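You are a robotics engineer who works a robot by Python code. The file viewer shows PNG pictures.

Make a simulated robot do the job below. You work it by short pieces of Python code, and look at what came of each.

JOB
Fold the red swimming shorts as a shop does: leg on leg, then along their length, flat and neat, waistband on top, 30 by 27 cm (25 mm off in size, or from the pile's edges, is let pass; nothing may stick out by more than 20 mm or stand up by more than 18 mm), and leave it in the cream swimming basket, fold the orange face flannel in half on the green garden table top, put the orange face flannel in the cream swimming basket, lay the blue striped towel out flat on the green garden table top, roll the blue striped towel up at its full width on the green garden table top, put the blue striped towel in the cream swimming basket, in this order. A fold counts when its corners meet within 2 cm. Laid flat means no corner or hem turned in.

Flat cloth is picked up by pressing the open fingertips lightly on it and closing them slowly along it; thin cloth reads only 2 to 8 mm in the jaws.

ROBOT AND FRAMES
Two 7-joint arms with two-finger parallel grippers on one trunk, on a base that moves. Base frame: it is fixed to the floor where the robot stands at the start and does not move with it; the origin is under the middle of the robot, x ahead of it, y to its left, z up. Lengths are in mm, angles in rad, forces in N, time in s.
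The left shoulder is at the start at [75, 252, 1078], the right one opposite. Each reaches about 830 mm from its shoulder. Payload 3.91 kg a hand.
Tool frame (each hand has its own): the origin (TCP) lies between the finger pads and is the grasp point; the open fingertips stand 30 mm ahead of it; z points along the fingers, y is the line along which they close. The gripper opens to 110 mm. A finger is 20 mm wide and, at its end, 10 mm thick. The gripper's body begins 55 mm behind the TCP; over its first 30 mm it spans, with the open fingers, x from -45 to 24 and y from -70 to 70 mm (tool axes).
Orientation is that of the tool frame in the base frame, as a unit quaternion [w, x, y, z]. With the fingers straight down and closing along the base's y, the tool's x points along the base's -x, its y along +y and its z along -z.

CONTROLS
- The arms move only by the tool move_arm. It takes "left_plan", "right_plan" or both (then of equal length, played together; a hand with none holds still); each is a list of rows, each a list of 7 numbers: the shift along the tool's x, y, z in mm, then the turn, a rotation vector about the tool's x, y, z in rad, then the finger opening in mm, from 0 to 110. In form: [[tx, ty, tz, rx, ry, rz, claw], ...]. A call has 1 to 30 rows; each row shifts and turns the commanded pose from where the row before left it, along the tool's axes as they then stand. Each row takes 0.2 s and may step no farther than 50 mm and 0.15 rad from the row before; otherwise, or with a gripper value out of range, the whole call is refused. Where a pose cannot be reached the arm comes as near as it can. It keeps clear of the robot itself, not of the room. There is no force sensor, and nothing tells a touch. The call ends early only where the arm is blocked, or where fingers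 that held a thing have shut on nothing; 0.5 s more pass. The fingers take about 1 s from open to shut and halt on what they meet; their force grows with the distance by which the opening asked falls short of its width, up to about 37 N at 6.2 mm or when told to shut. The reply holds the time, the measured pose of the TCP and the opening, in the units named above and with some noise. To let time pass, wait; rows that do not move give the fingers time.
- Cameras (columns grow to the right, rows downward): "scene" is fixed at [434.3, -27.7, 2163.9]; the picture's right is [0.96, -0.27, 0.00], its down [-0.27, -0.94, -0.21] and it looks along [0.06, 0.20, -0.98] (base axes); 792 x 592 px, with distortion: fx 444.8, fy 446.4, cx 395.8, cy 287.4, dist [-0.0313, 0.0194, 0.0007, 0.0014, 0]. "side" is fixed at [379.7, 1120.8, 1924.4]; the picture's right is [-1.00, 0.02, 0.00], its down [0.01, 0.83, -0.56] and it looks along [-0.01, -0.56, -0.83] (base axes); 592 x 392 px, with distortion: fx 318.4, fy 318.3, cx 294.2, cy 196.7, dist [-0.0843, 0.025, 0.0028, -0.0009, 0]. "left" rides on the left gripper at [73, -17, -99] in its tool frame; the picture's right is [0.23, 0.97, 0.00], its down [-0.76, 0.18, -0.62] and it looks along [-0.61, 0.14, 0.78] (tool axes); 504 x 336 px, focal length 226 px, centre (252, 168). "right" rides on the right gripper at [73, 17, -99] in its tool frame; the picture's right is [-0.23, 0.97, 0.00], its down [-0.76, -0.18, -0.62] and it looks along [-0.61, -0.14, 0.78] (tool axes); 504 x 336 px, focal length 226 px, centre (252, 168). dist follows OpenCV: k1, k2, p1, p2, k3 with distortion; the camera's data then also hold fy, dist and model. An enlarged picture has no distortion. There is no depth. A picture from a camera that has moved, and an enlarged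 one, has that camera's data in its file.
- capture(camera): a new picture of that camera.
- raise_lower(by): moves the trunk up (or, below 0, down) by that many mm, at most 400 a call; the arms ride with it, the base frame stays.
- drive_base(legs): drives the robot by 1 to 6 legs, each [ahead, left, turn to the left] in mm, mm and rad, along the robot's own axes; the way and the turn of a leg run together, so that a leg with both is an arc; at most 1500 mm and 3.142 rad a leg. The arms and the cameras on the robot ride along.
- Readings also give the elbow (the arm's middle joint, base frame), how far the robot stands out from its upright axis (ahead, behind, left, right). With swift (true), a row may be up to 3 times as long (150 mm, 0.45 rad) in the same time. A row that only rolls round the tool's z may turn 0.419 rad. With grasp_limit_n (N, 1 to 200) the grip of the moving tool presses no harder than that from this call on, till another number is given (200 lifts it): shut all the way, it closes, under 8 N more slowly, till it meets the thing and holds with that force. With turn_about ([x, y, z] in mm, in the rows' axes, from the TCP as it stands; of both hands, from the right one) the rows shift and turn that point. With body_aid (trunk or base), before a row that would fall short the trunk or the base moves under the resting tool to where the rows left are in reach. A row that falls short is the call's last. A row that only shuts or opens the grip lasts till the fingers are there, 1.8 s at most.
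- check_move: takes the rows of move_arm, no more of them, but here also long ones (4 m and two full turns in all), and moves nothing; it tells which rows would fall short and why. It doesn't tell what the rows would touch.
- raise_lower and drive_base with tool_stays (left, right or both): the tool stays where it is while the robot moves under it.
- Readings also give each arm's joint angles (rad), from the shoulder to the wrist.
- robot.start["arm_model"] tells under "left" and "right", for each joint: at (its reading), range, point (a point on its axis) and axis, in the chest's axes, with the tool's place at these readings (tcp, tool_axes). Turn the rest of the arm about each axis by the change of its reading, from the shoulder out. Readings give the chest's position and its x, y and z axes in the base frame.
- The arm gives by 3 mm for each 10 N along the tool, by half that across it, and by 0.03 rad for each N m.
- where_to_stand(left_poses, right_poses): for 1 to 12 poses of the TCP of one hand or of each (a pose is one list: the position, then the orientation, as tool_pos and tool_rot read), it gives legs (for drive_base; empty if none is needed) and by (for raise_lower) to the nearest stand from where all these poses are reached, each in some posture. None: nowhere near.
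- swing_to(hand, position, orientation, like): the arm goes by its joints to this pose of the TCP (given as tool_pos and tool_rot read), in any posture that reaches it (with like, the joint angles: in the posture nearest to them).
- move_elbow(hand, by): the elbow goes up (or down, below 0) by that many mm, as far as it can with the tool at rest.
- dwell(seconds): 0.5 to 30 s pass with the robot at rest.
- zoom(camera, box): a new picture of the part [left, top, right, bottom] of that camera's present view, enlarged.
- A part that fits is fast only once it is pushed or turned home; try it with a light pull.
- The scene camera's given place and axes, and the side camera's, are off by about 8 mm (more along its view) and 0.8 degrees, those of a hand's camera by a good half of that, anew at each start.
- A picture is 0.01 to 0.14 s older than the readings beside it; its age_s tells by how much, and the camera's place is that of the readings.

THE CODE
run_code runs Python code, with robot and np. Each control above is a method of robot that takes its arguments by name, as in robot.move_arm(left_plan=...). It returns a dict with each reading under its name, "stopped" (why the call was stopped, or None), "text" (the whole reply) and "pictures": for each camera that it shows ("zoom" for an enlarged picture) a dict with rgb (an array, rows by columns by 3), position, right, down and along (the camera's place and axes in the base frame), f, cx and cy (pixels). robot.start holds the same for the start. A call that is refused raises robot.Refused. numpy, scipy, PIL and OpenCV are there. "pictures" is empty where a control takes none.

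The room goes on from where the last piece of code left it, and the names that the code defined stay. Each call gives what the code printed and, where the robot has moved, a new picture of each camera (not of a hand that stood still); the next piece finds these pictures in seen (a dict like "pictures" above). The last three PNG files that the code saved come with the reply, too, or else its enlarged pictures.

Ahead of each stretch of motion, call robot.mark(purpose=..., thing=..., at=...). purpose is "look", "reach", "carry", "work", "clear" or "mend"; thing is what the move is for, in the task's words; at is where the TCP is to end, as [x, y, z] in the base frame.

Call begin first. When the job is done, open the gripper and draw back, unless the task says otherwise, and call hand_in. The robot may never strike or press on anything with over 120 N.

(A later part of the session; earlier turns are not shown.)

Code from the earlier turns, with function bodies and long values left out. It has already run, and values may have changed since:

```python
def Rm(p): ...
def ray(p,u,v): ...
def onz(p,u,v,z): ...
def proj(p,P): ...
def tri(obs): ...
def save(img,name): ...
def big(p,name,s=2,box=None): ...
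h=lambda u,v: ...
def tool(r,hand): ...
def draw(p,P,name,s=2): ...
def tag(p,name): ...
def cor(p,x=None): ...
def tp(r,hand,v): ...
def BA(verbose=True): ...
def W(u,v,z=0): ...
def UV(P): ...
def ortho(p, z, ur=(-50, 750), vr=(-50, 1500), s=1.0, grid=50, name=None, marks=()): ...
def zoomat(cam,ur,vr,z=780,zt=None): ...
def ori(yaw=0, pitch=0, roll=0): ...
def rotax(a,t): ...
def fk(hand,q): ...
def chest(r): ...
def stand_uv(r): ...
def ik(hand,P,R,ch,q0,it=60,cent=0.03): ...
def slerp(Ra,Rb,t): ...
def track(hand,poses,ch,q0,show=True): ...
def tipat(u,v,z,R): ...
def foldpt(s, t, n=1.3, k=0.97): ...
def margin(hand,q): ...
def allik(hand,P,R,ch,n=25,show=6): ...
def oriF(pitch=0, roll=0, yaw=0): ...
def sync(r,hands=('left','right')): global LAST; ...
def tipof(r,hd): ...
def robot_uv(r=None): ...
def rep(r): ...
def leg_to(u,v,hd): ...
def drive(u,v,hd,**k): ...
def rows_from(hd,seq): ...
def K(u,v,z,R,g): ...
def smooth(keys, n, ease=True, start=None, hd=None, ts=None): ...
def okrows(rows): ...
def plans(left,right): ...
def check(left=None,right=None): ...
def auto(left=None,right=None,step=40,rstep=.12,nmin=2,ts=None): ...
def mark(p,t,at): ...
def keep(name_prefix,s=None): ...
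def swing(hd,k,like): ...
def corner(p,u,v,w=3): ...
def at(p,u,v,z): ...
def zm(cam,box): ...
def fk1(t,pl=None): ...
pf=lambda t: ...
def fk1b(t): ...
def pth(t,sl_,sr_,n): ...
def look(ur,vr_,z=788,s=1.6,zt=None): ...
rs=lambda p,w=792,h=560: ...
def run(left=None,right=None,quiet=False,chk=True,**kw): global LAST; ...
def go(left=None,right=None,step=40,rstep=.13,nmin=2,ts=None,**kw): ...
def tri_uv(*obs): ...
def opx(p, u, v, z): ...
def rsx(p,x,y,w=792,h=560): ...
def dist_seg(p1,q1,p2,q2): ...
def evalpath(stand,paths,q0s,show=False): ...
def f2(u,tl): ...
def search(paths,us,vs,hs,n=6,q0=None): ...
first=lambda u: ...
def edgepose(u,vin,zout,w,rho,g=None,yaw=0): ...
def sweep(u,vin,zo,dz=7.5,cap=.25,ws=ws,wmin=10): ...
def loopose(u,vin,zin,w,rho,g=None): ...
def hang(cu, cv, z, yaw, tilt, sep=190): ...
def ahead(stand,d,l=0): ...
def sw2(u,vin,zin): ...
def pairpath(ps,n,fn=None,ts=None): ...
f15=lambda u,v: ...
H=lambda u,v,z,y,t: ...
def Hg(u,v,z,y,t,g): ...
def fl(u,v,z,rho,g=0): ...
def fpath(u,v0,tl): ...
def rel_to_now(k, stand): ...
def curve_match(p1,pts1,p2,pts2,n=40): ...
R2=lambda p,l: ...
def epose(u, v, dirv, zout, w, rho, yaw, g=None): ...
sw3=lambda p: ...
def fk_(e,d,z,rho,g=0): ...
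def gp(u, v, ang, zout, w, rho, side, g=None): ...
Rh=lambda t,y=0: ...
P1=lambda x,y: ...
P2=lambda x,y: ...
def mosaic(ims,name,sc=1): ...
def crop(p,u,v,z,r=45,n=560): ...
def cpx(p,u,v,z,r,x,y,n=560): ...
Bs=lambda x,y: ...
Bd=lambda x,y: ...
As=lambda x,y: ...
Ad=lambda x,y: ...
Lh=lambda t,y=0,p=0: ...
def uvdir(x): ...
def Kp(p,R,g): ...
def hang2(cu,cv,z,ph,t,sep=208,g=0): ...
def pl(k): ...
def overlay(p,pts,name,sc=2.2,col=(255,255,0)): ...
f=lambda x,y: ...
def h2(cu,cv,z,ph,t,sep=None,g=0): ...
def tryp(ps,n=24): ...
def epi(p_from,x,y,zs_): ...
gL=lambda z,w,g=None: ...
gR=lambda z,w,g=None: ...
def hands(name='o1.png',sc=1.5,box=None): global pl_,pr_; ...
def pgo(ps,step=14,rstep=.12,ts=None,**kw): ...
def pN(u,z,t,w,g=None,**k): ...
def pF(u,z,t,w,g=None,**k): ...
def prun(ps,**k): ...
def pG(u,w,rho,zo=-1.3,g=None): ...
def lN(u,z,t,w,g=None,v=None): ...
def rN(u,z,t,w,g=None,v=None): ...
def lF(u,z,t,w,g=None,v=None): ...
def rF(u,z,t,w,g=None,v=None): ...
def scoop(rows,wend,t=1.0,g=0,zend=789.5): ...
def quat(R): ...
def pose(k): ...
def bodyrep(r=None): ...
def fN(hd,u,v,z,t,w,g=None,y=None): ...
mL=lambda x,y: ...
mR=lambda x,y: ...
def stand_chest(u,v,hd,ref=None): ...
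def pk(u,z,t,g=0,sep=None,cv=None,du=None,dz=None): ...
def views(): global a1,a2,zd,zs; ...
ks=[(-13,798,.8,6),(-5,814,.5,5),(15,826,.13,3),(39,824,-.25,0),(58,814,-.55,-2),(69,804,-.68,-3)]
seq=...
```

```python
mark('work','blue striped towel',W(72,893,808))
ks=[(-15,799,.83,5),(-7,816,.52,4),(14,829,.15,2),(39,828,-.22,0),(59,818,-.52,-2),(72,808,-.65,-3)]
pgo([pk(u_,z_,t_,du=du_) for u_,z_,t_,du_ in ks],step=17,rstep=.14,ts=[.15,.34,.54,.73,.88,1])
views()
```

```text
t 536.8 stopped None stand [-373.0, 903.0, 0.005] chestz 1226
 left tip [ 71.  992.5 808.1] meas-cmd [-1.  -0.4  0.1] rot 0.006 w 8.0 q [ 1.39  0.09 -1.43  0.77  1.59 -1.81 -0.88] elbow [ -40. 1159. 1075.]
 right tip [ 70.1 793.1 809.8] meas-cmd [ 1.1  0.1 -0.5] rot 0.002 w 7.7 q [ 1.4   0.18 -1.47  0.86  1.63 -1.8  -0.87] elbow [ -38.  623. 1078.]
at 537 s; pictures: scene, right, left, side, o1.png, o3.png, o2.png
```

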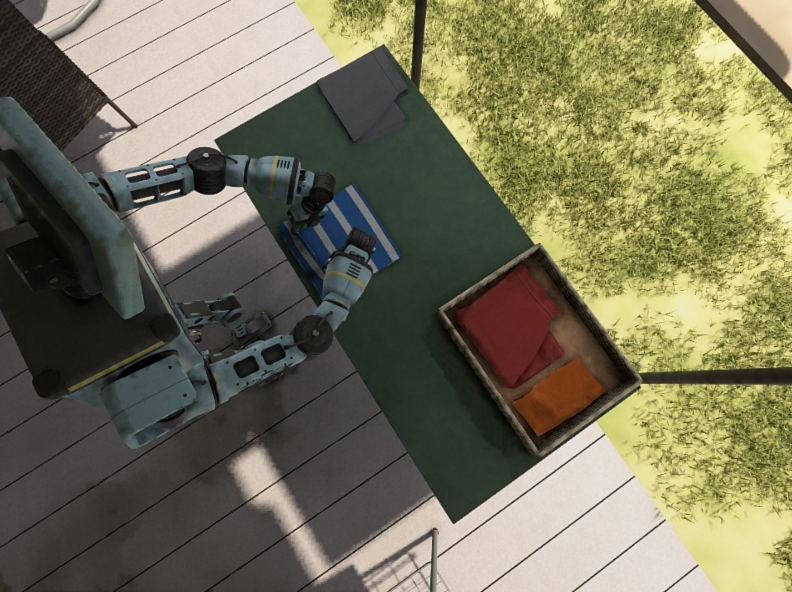

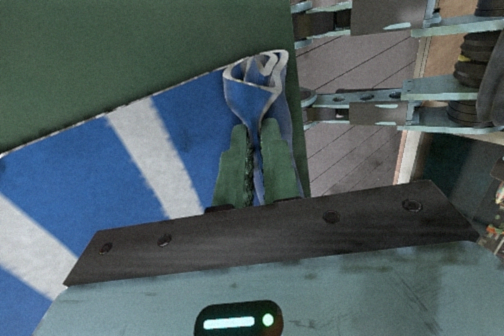

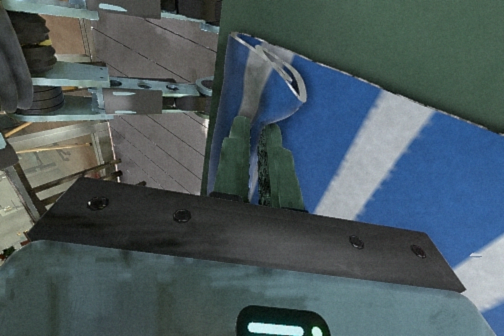

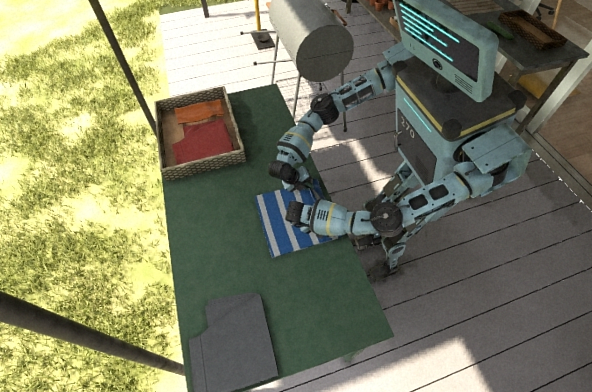

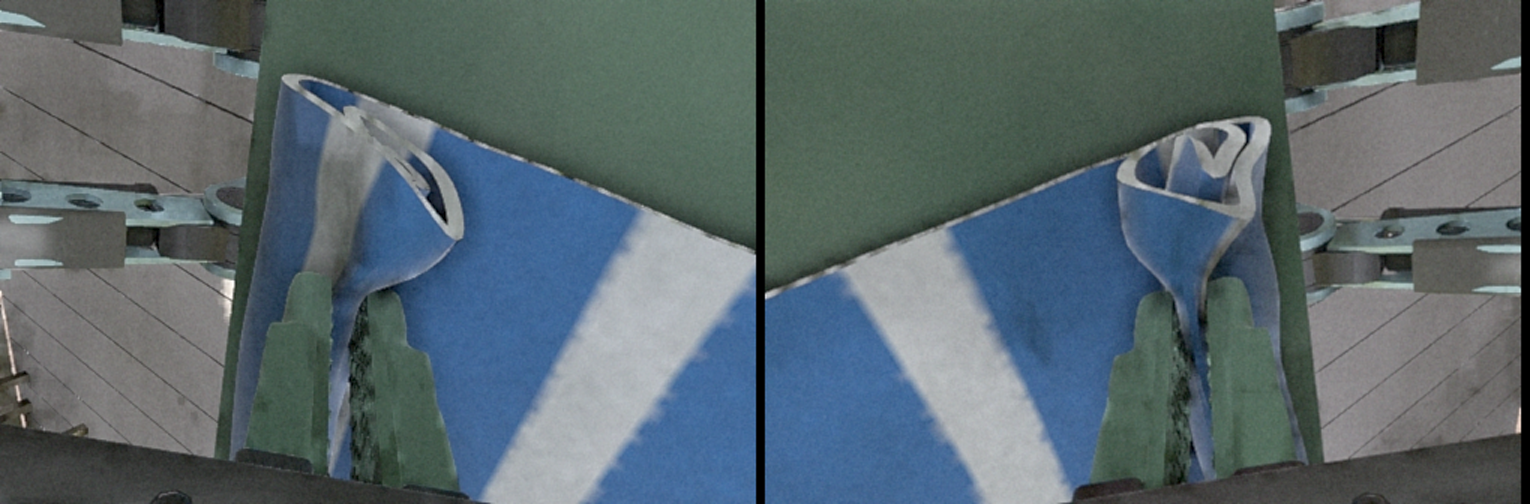

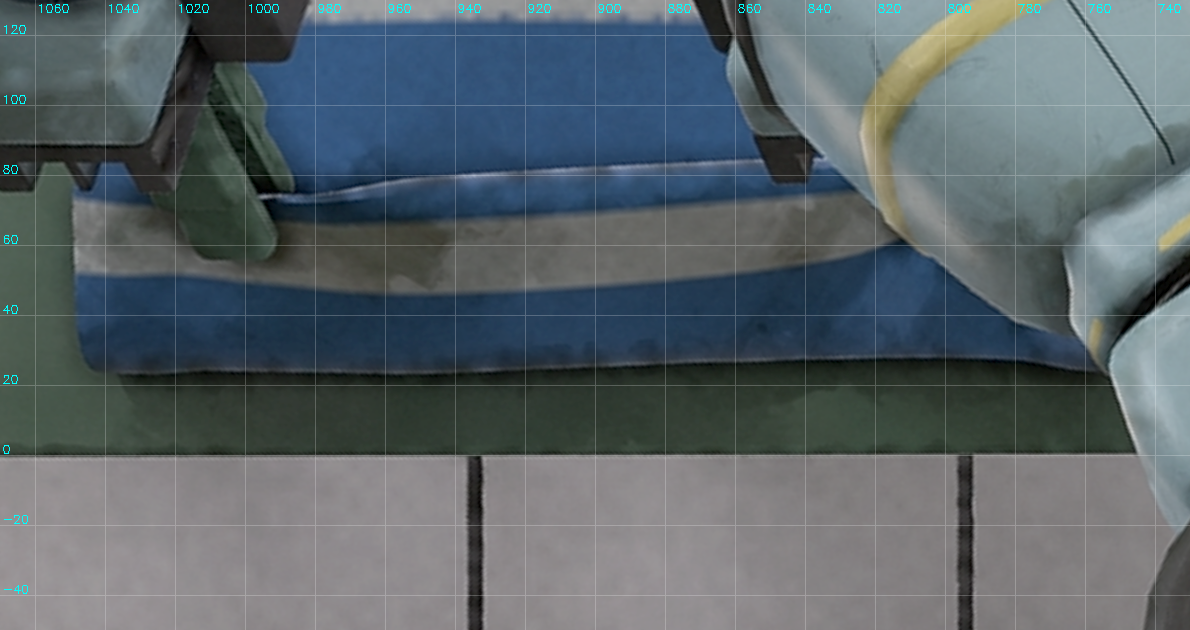

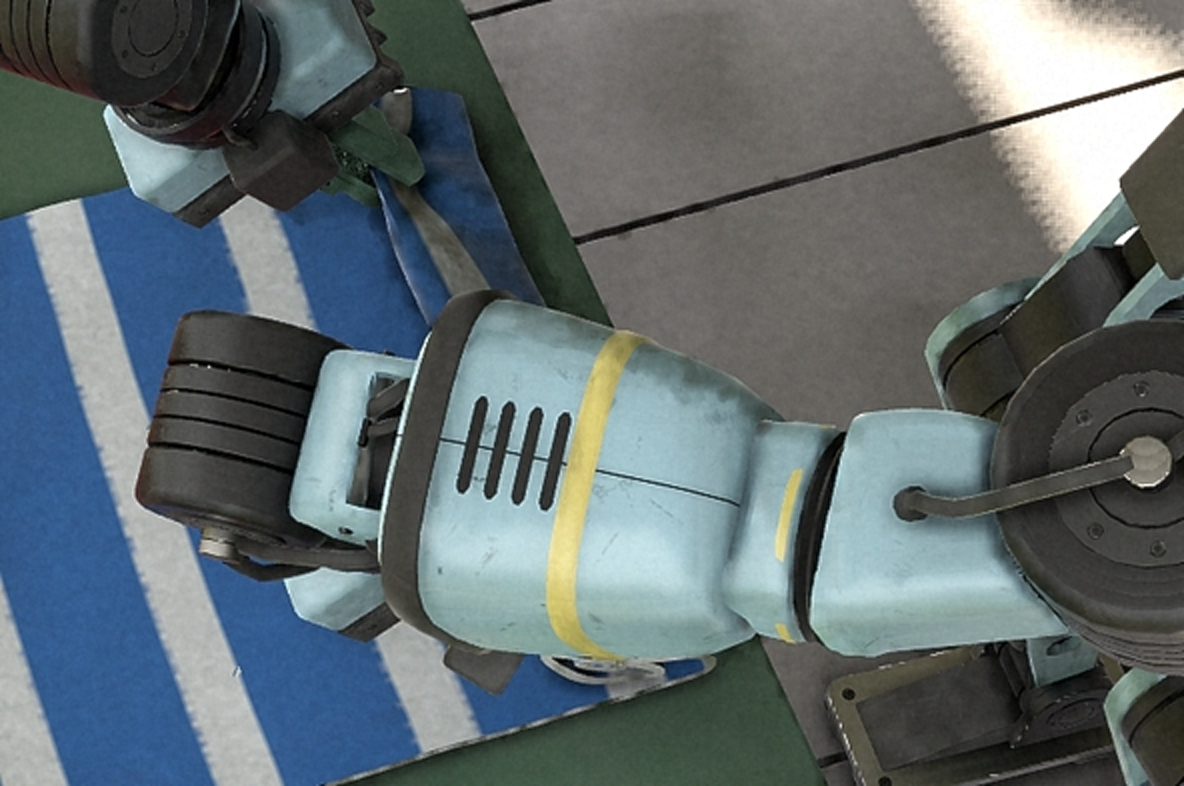

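```python
prun([pk(67,809,-.65,du=-3),pk(62,809,-.65,du=-3)],quiet=True)
mark('reach','blue striped towel',W(22,893,810))
seq=[(57,813,-.62,16,-3),(59,819,-.5,23,-3),(61,827,-.37,29,-3),(59,836,-.23,35,-2),(49,843,-.09,41,-1),(33,845,.05,47,0),(15,843,.19,52,0),(-1,835,.32,57,0),(-10,822,.44,61,0),(-11,808,.54,64,0),(-9,796,.6,66,0)]
prun([pN(*s_[:4],du=s_[4]) for s_ in seq])
views()
```

```text
t 540.4 stopped None stand [-373.0, 903.0, 0.005] chestz 1227
 left tip [ 17.6 992.9 813.7] meas-cmd [-0.6 -0.1 -0.9] rot 0.004 w 66.8 q [ 1.29  0.52 -1.79  2.13  0.3  -1.54  0.19] elbow [ -88. 1295. 1054.]
 right tip [ 19.  792.7 816.3] meas-cmd [ 0.7 -0.3 -0.6] rot 0.003 w 66.8 q [ 1.3   0.59 -1.8   2.17  0.29 -1.52  0.19] elbow [ -91.  491. 1063.]
at 540 s; pictures: scene, right, left, side, o1.png, o3.png, o2.png
```

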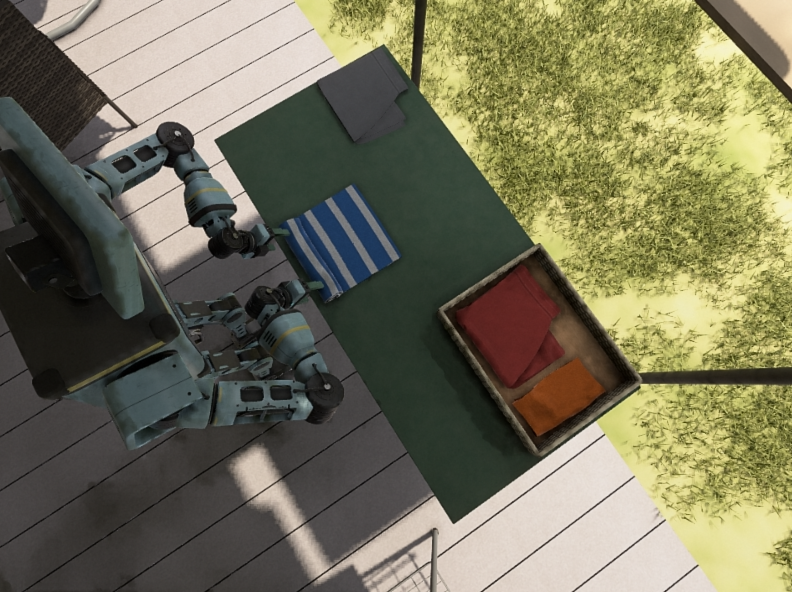

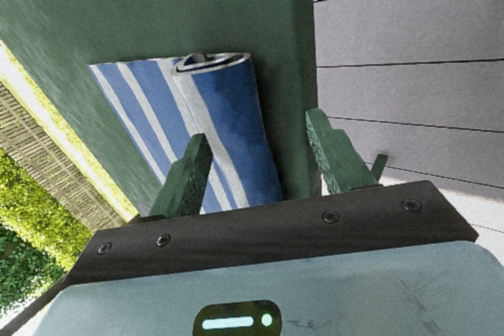

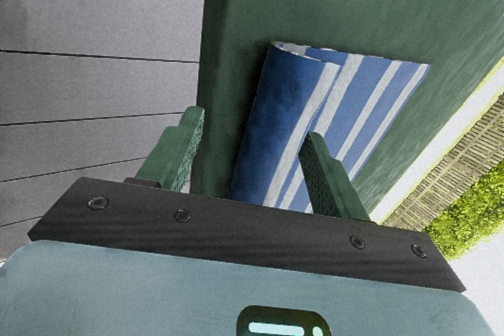

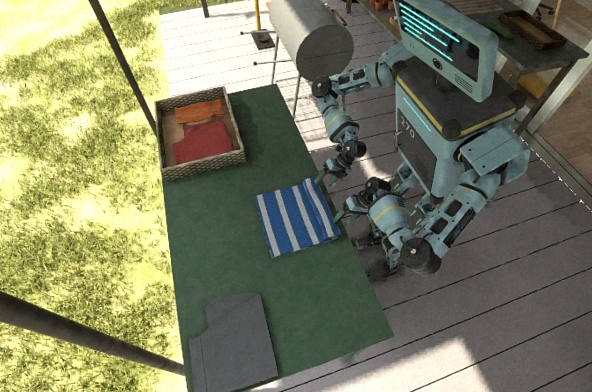

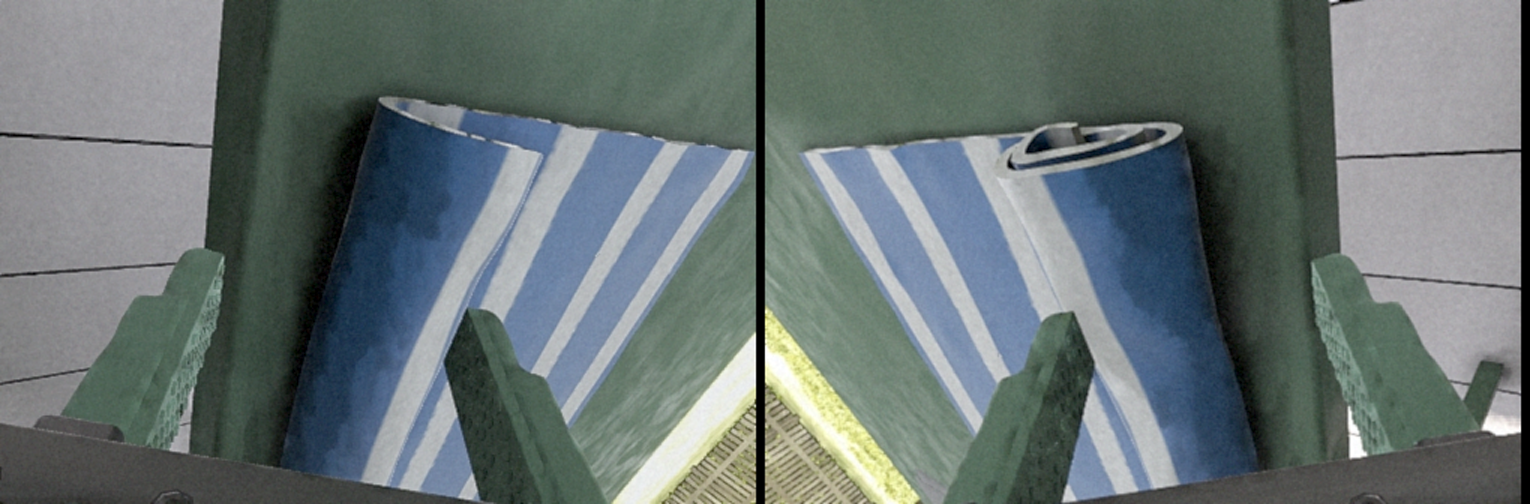

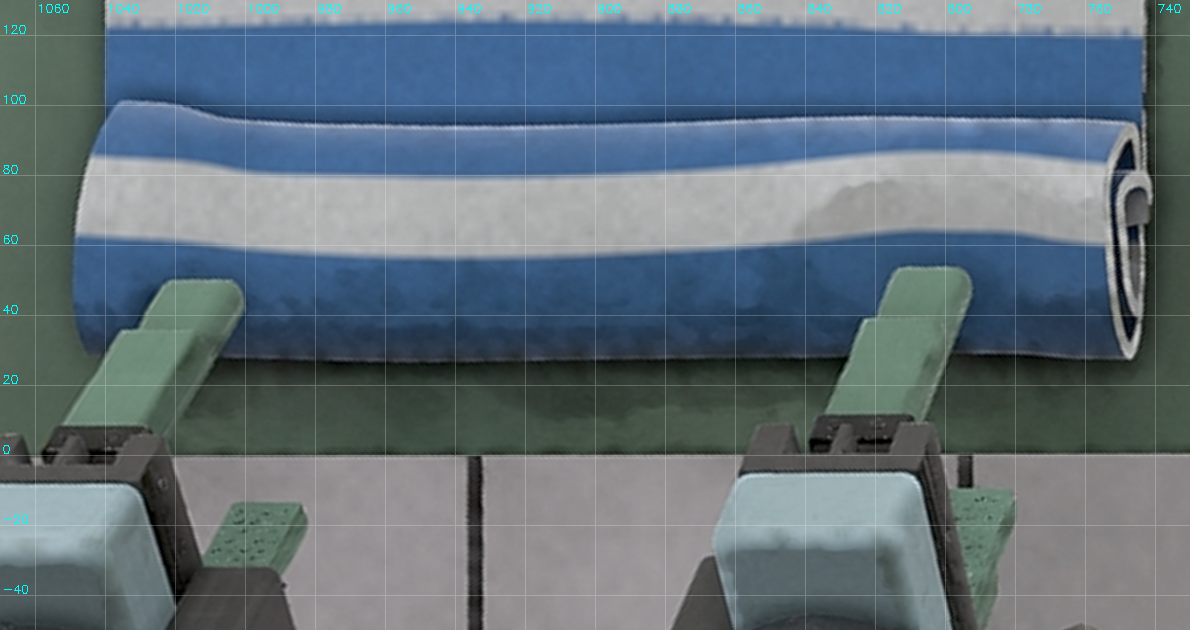

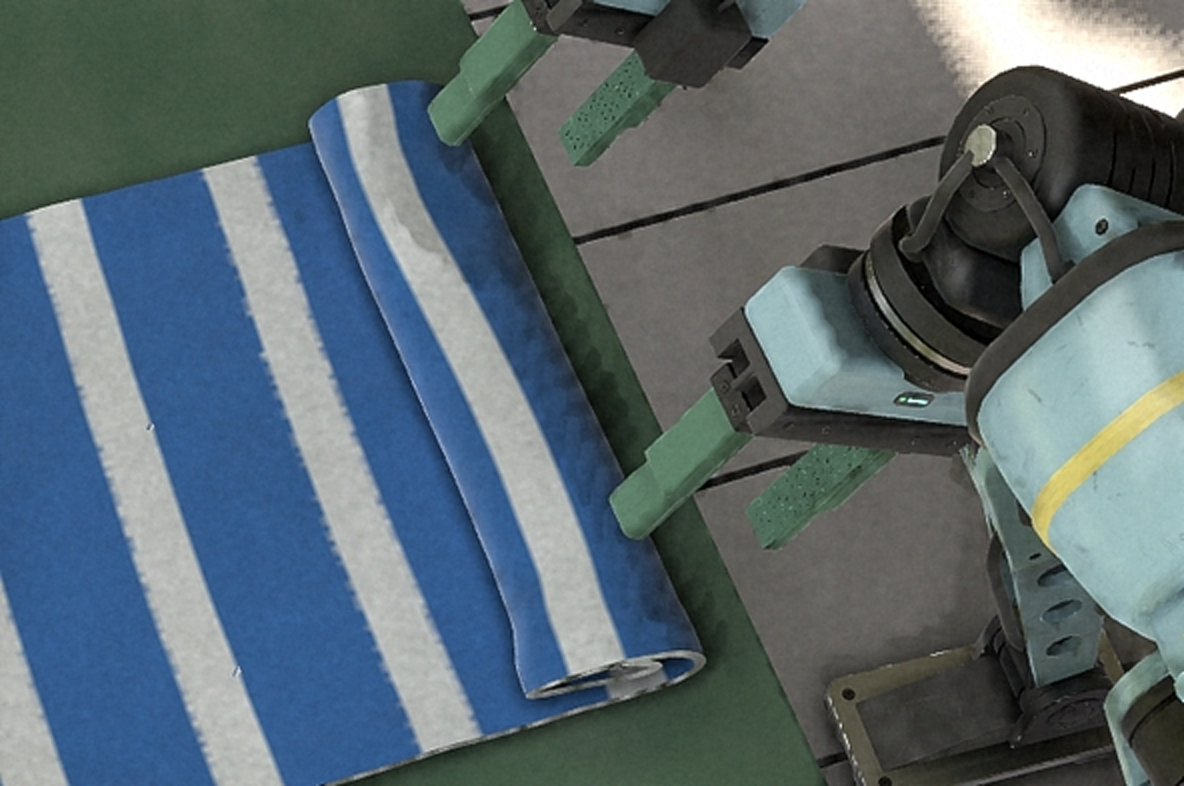

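```python
mark('work','blue striped towel',W(1,893,793))
prun([pF(52,822,.58,71,du=0),pF(54,812,.58,72,du=0),pF(53,803,.59,71,du=0),pF(51,796.5,.61,69,du=0),pF(49,793.8,.62,67,du=0),
      pF(42,793.8,.66,61),pF(32,793.8,.72,53),pF(22,793.8,.78,46),pF(13,793.8,.83,41),pF(7,793.8,.87,36),pF(4.5,794,.9,29),
      pF(4,794.8,.93,21),pF(4,795.8,.95,13),pF(4,796.6,.95,9,0),pF(4,796.6,.95,9,0)])
views()
```

```text
t 543.6 stopped None stand [-373.0, 903.0, 0.005] chestz 1227
 left tip [5.000e-01 9.923e+02 7.924e+02] meas-cmd [-0.8 -0.6 -0.4] rot 0.007 w 2.8 q [ 1.16  0.46 -1.99  2.08 -0.25 -1.66  0.36] elbow [-111. 1280. 1014.]
 right tip [  2.3 792.6 794.1] meas-cmd [ 0.9 -0.4 -1.1] rot 0.001 w 8.0 q [ 1.15  0.54 -1.98  2.11 -0.28 -1.64  0.35] elbow [-117.  505. 1017.]
at 544 s; pictures: scene, right, left, side, o1.png, o3.png, o2.png
```

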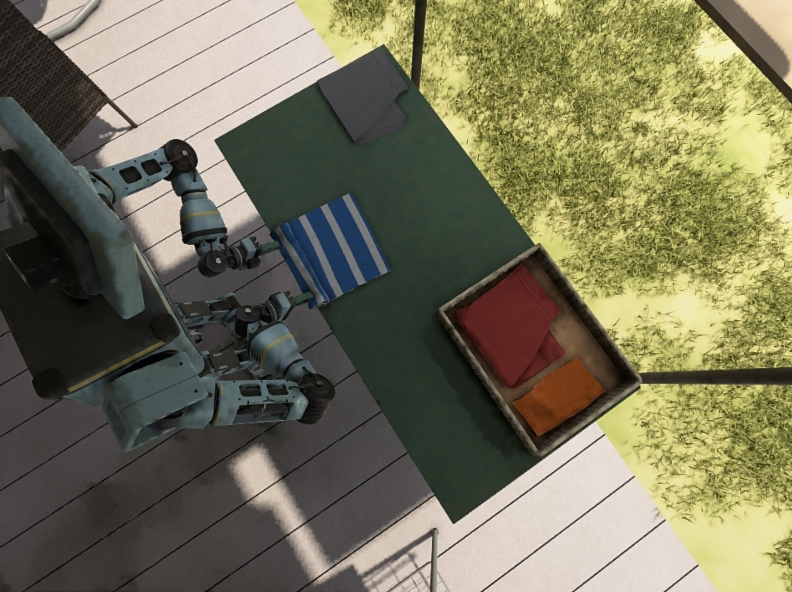

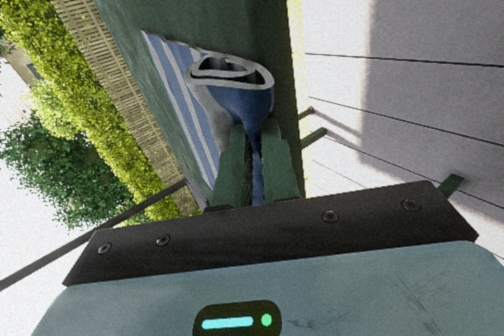

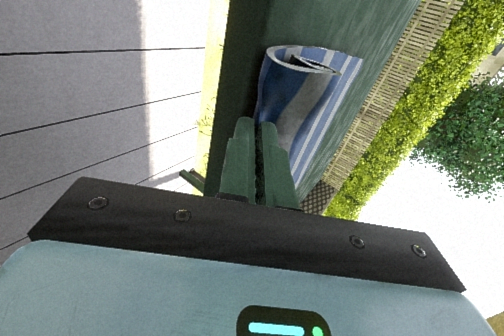

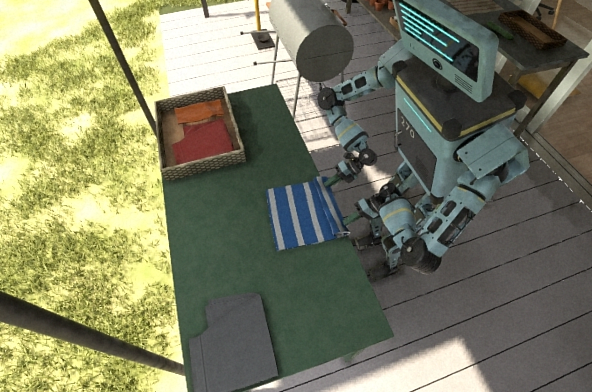

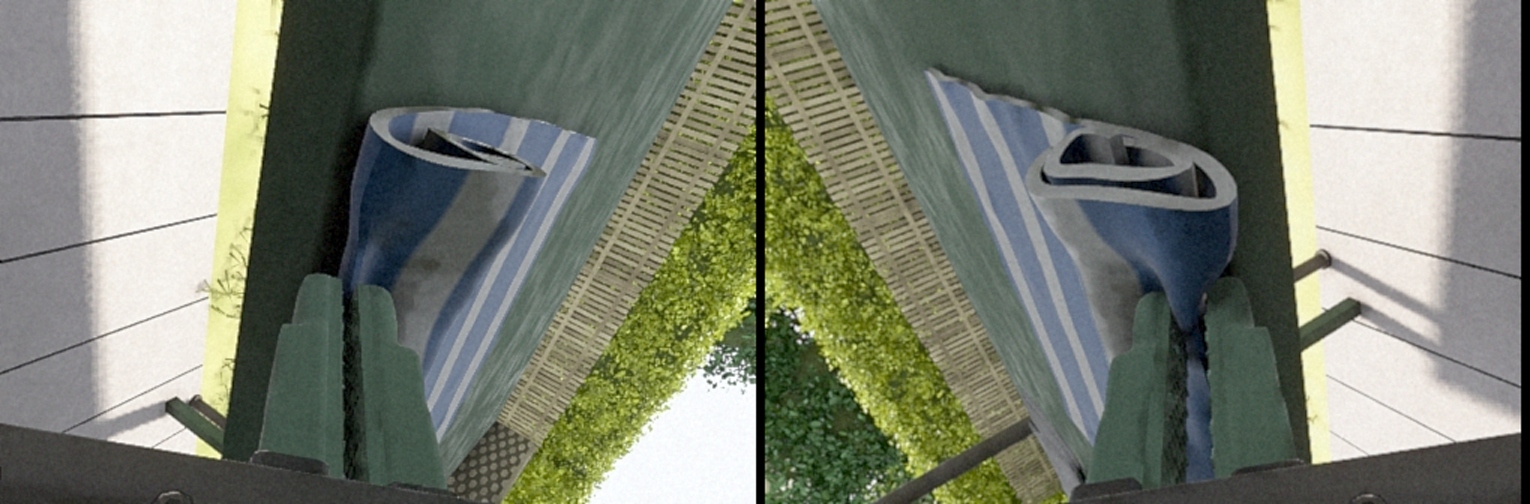

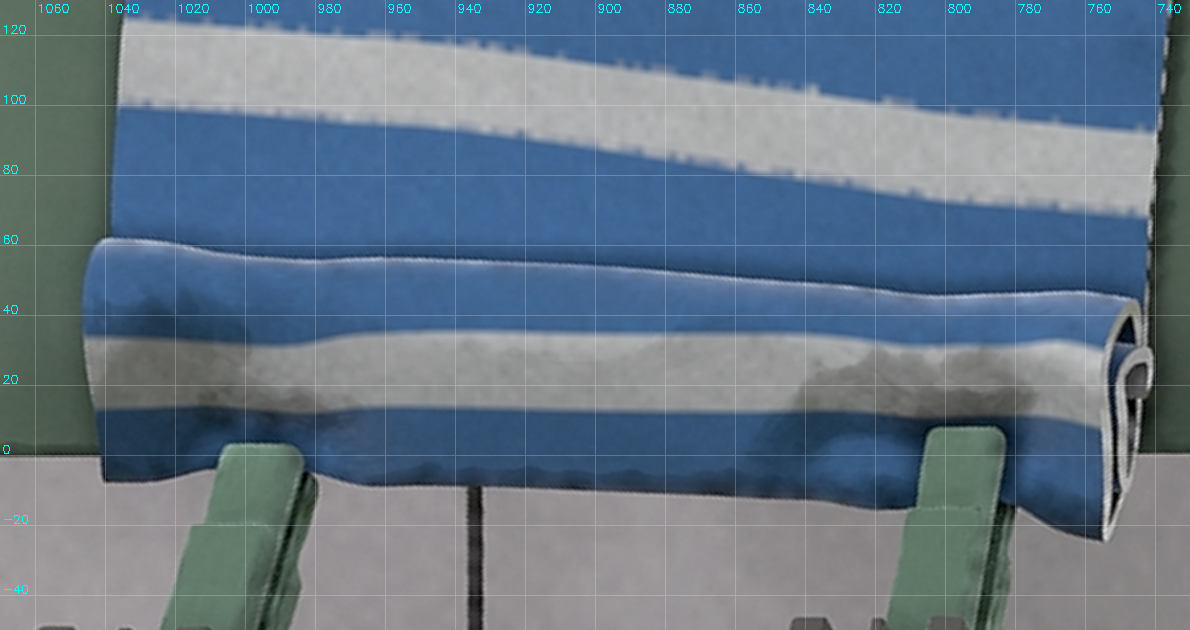

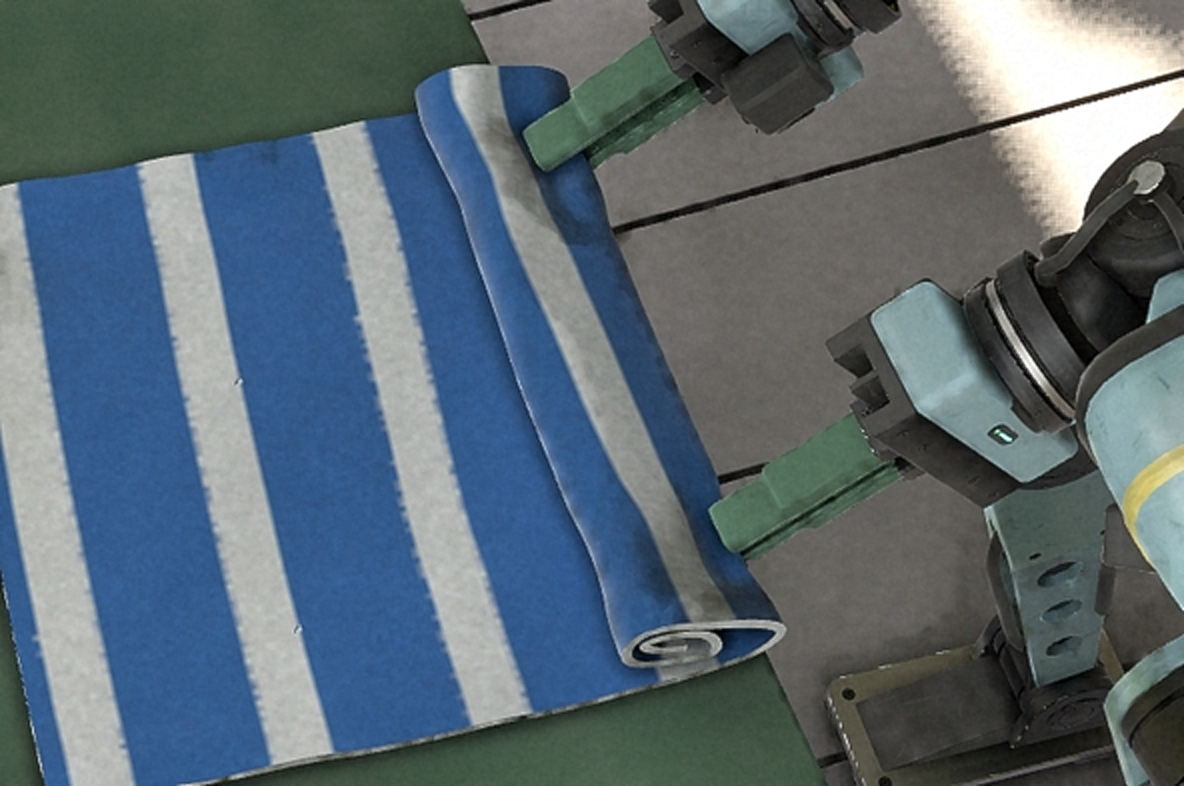

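```python
mark('mend','blue striped towel',W(1,993,793))
run([lF(*x) for x in [(1,805,.95,19),(3,816,.9,33),(13,819,.85,41),(22,813,.8,43),(24,803,.8,44),(24,795,.8,44),(24,791,.8,44),(24,791,.8,44)]],None)
run([lF(*x) for x in [(20,791,.82,42),(14,791,.85,39),(8,791,.88,35),(5,791,.9,31)]],None)
views()
```

```text
t 545.6 stopped None stand [-373.0, 903.0, 0.005] chestz 1227
 left tip [  8.5 992.8 776.4] meas-cmd [-0.3 -0.1  1.1] rot 0.007 w 44.1 q [ 1.17  0.48 -1.92  2.05 -0.08 -1.56  0.3 ] elbow [-110. 1286. 1019.]
 right tip [  2.1 792.7 794.3] meas-cmd [ 0.7 -0.3 -0.9] rot 0.001 w 8.0 q [ 1.15  0.54 -1.98  2.11 -0.28 -1.64  0.35] elbow [-117.  506. 1017.]
t 546.8 stopped None stand [-373.0, 903.0, 0.005] chestz 1227
 left tip [ -5.7 992.4 778.7] meas-cmd [-1.  -0.5 -0.1] rot 0.005 w 31.1 q [ 1.14  0.46 -1.98  2.06 -0.22 -1.64  0.35] elbow [-114. 1280. 1010.]
 right tip [  2.2 792.8 794.6] meas-cmd [ 0.8 -0.2 -0.7] rot 0.002 w 8.0 q [ 1.15  0.54 -1.98  2.11 -0.28 -1.64  0.35] elbow [-117.  506. 1018.]
at 547 s; pictures: scene, left, side, o1.png, o3.png, o2.png
```

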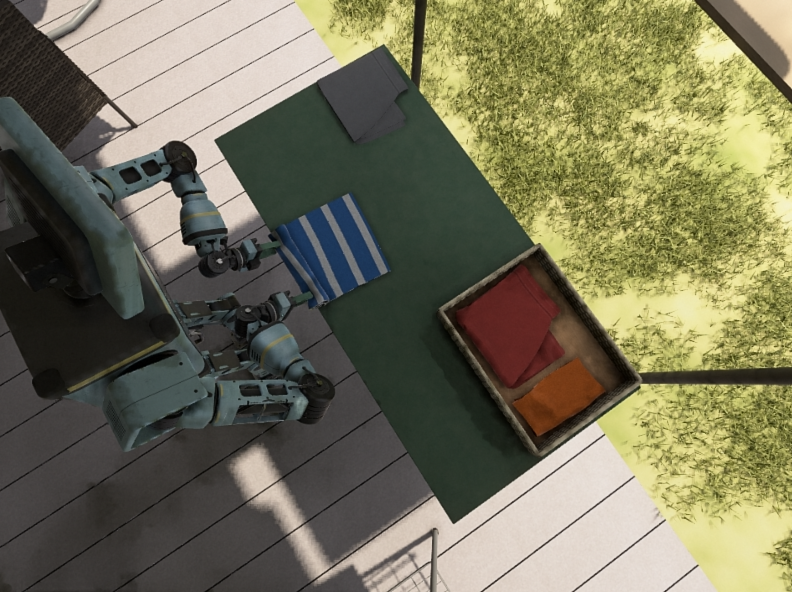

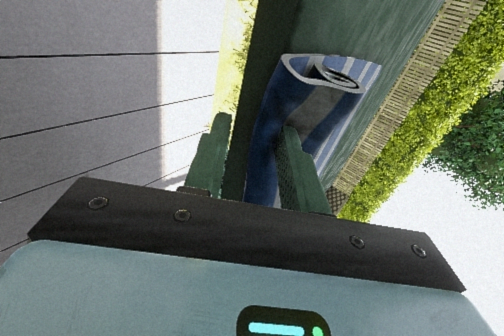

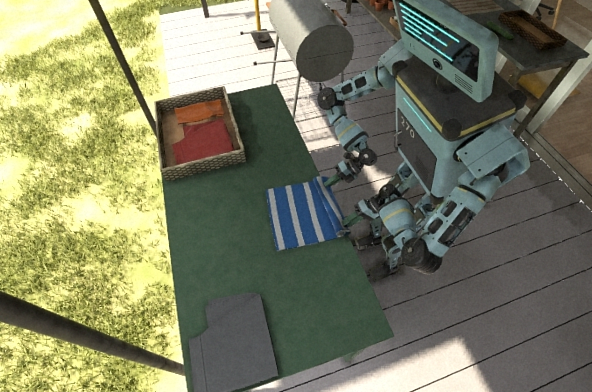

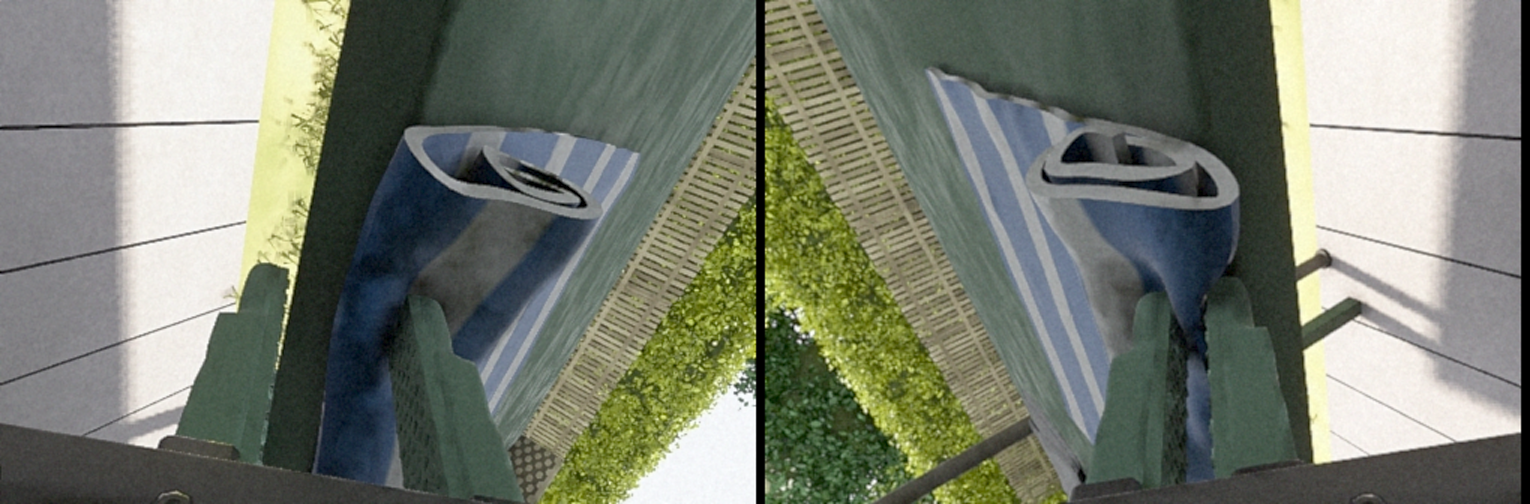

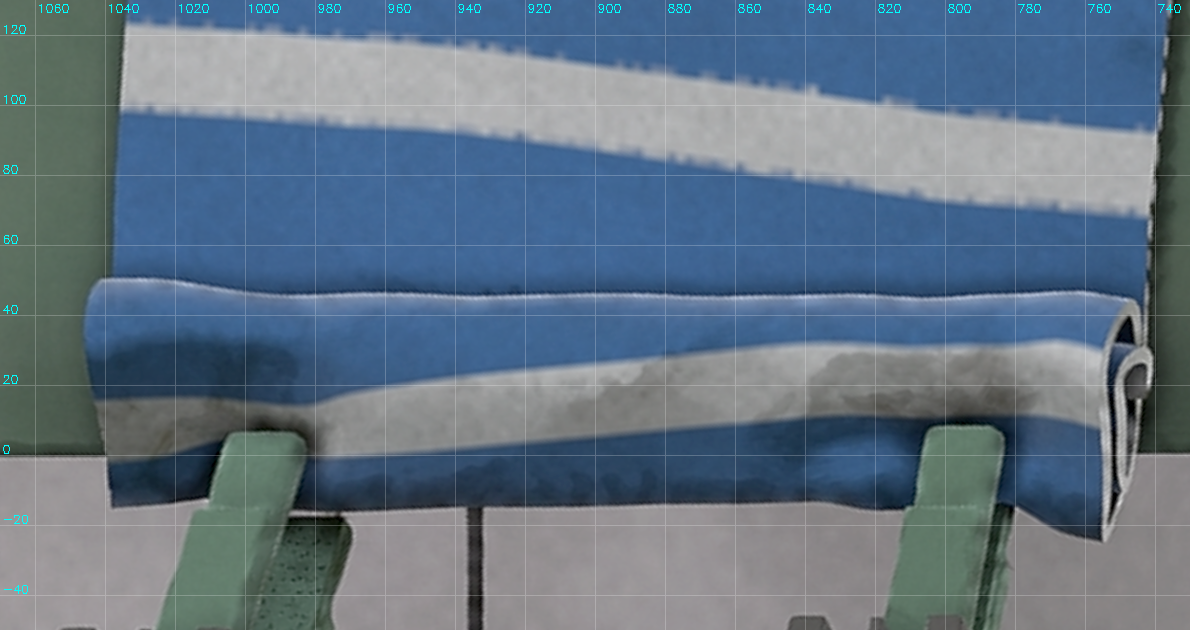

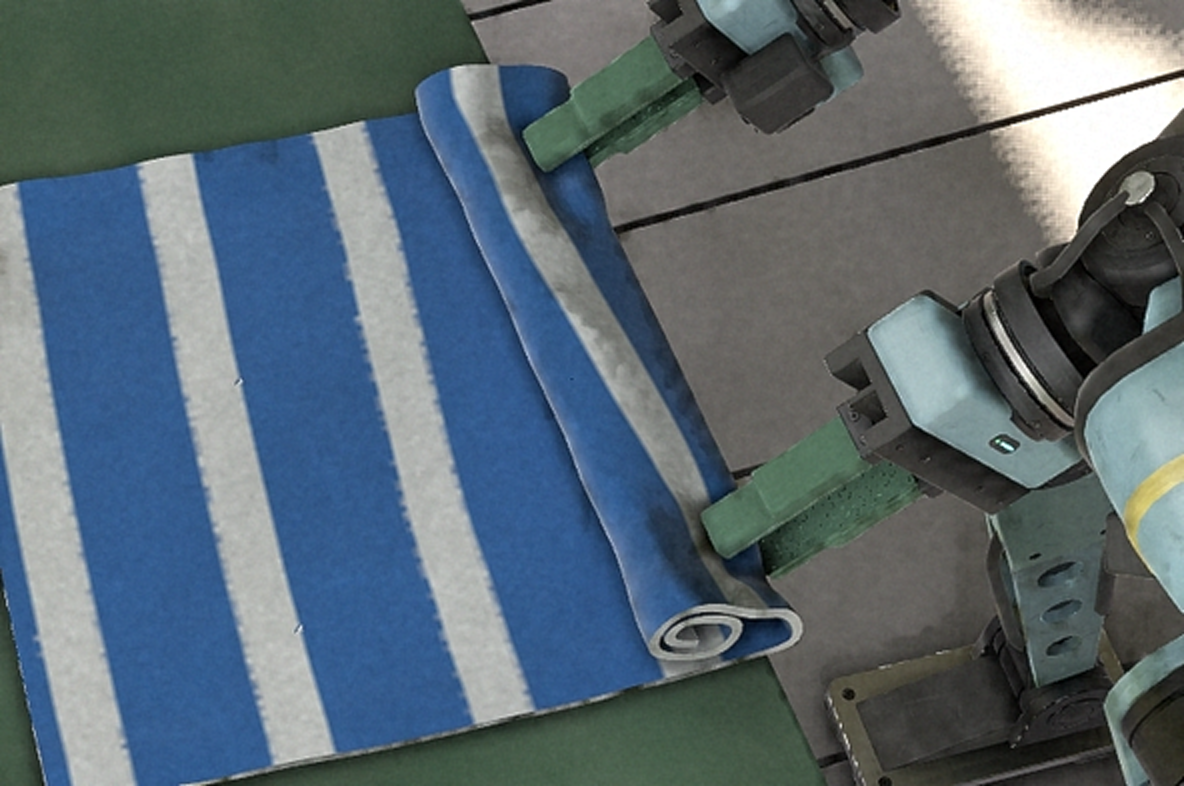

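```python
run([lF(*x) for x in [(3,804,.9,40),(6,819,.87,52),(15,824,.82,56),(21,818,.78,57),(24,812,.75,57),(33,811,.7,61),(43,809,.65,67),(52,806,.61,73),(58,803,.58,78)]],None)
views()
```

```text
t 549.0 stopped None stand [-373.0, 903.0, 0.005] chestz 1227
 left tip [ 25.3 992.8 781.6] meas-cmd [-0.2 -0.1 -0.1] rot 0.005 w 77.7 q [ 1.25  0.5  -1.8   2.03  0.26 -1.46  0.18] elbow [ -94. 1292. 1043.]
 right tip [  2.1 792.9 794.4] meas-cmd [ 0.7 -0.1 -0.8] rot 0.001 w 8.0 q [ 1.14  0.54 -1.98  2.11 -0.28 -1.64  0.35] elbow [-117.  506. 1018.]
at 549 s; pictures: scene, left, side, o1.png, o3.png, o2.png
```

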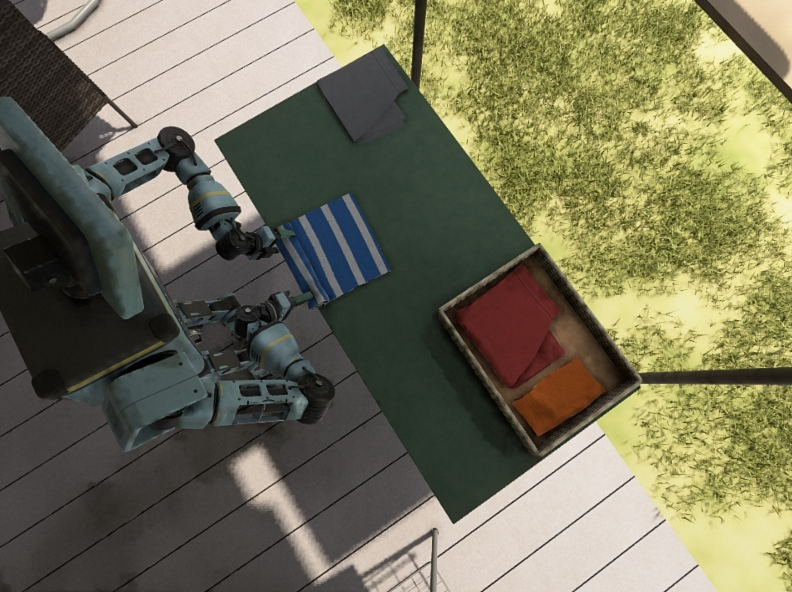

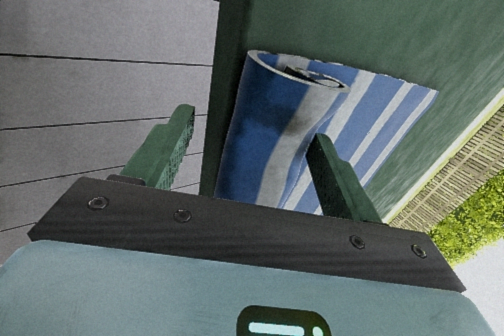

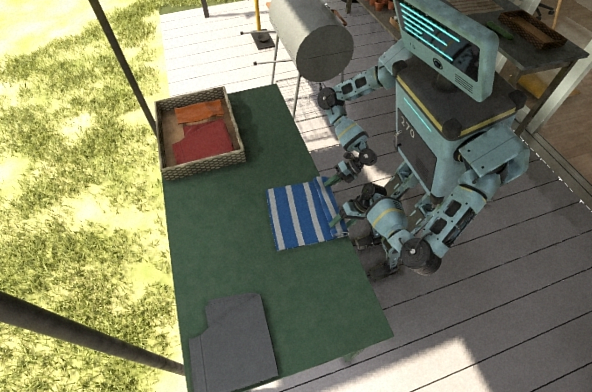

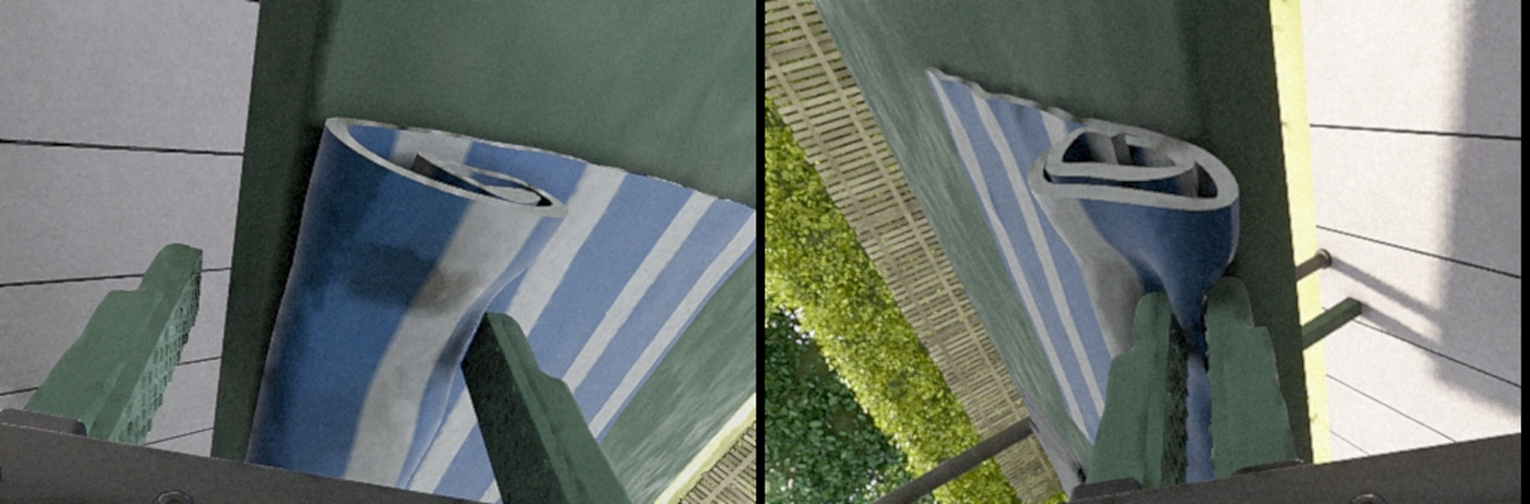

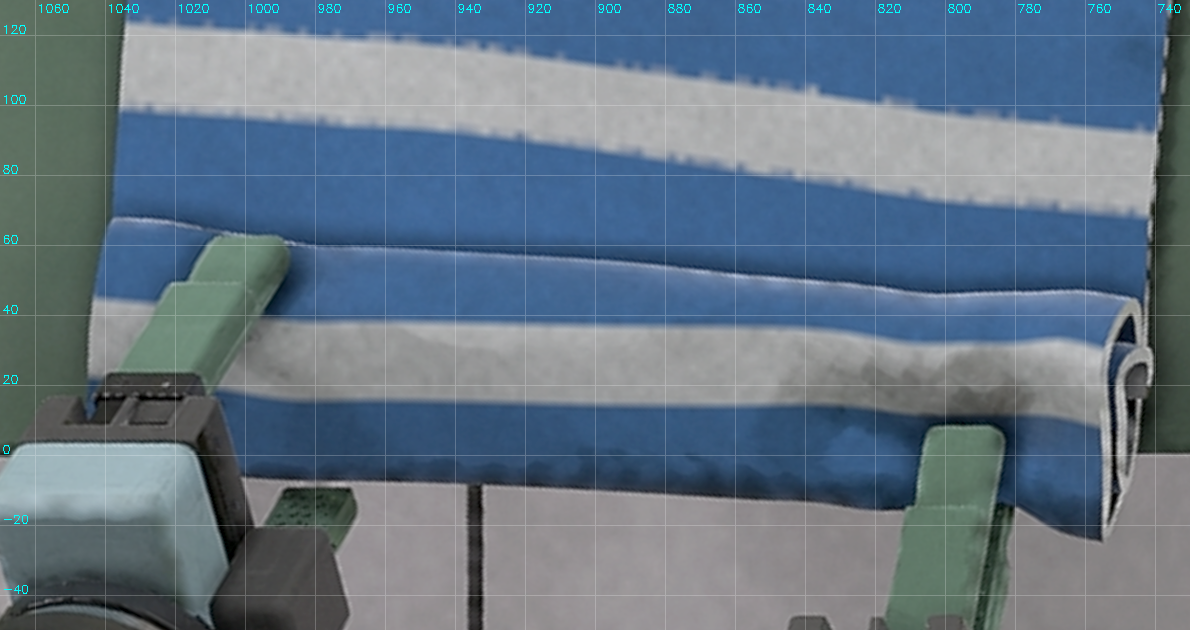

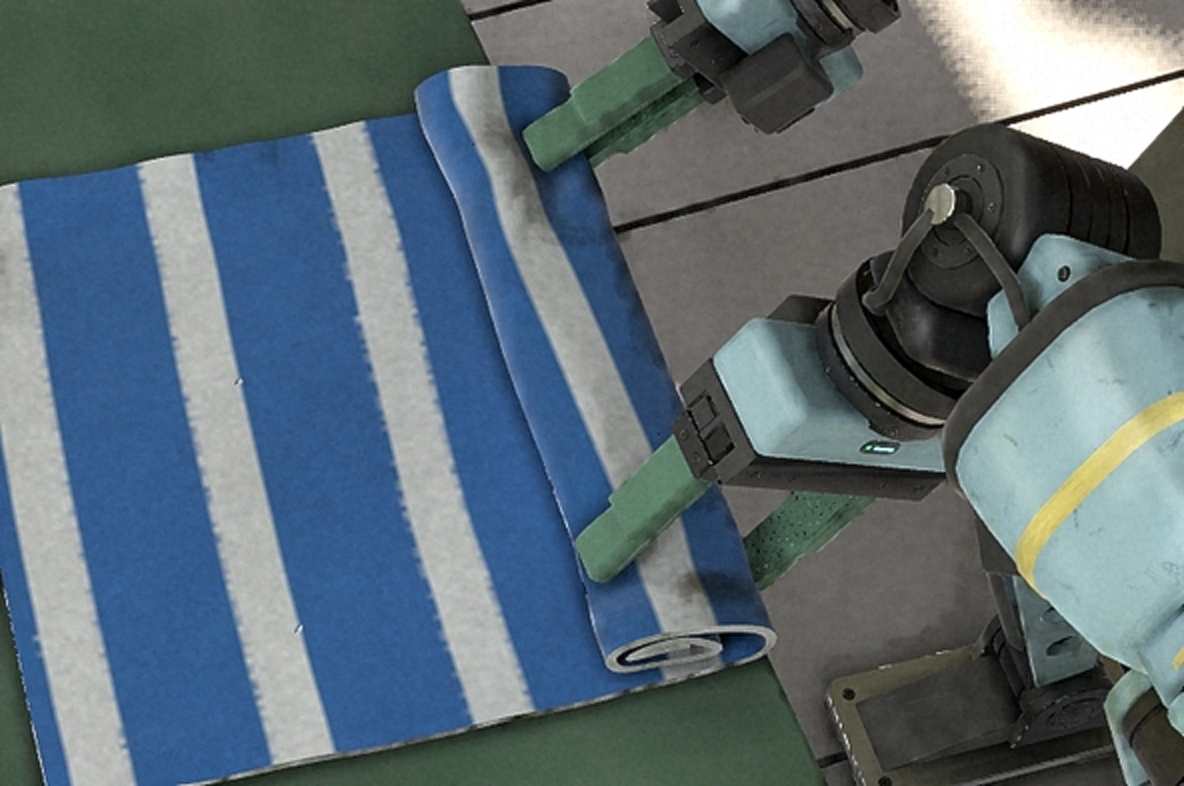

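```python
run([lF(*x) for x in [(59,811,.6,78),(52,824,.66,70),(36,829,.74,58),(21,822,.81,48),(17,809,.85,43),(16,797,.85,41),(16,790,.85,40),(16,787.5,.85,40),(16,787.5,.85,40)]],None)
run([lF(*x) for x in [(13,787.5,.86,38),(8,787.5,.88,34),(4,787.5,.9,29),(3,789.5,.93,21),(3,792,.95,13),(3,794,.95,6,0),(3,794.5,.95,6,0)]],None)
views()
```

```text
t 550.9 stopped None stand [-373.0, 903.0, 0.005] chestz 1227
 left tip [  2.4 992.3 774.6] meas-cmd [-0.5 -0.7  1.9] rot 0.007 w 40.2 q [ 1.15  0.47 -1.95  2.04 -0.16 -1.59  0.34] elbow [-112. 1282. 1014.]
 right tip [  2.  792.7 794.5] meas-cmd [ 0.6 -0.3 -0.7] rot 0.001 w 8.0 q [ 1.14  0.54 -1.98  2.11 -0.28 -1.64  0.35] elbow [-117.  505. 1018.]
t 552.5 stopped None stand [-373.0, 903.0, 0.005] chestz 1227
 left tip [ -0.  992.8 790.7] meas-cmd [-1.2 -0.1 -1.3] rot 0.005 w 4.5 q [ 1.15  0.46 -1.99  2.07 -0.26 -1.66  0.36] elbow [-113. 1280. 1012.]
 right tip [  2.2 792.3 794.6] meas-cmd [ 0.8 -0.7 -0.7] rot 0.001 w 8.0 q [ 1.15  0.54 -1.98  2.11 -0.28 -1.64  0.35] elbow [-117.  505. 1018.]
at 553 s; pictures: scene, left, side, o1.png, o3.png, o2.png
```

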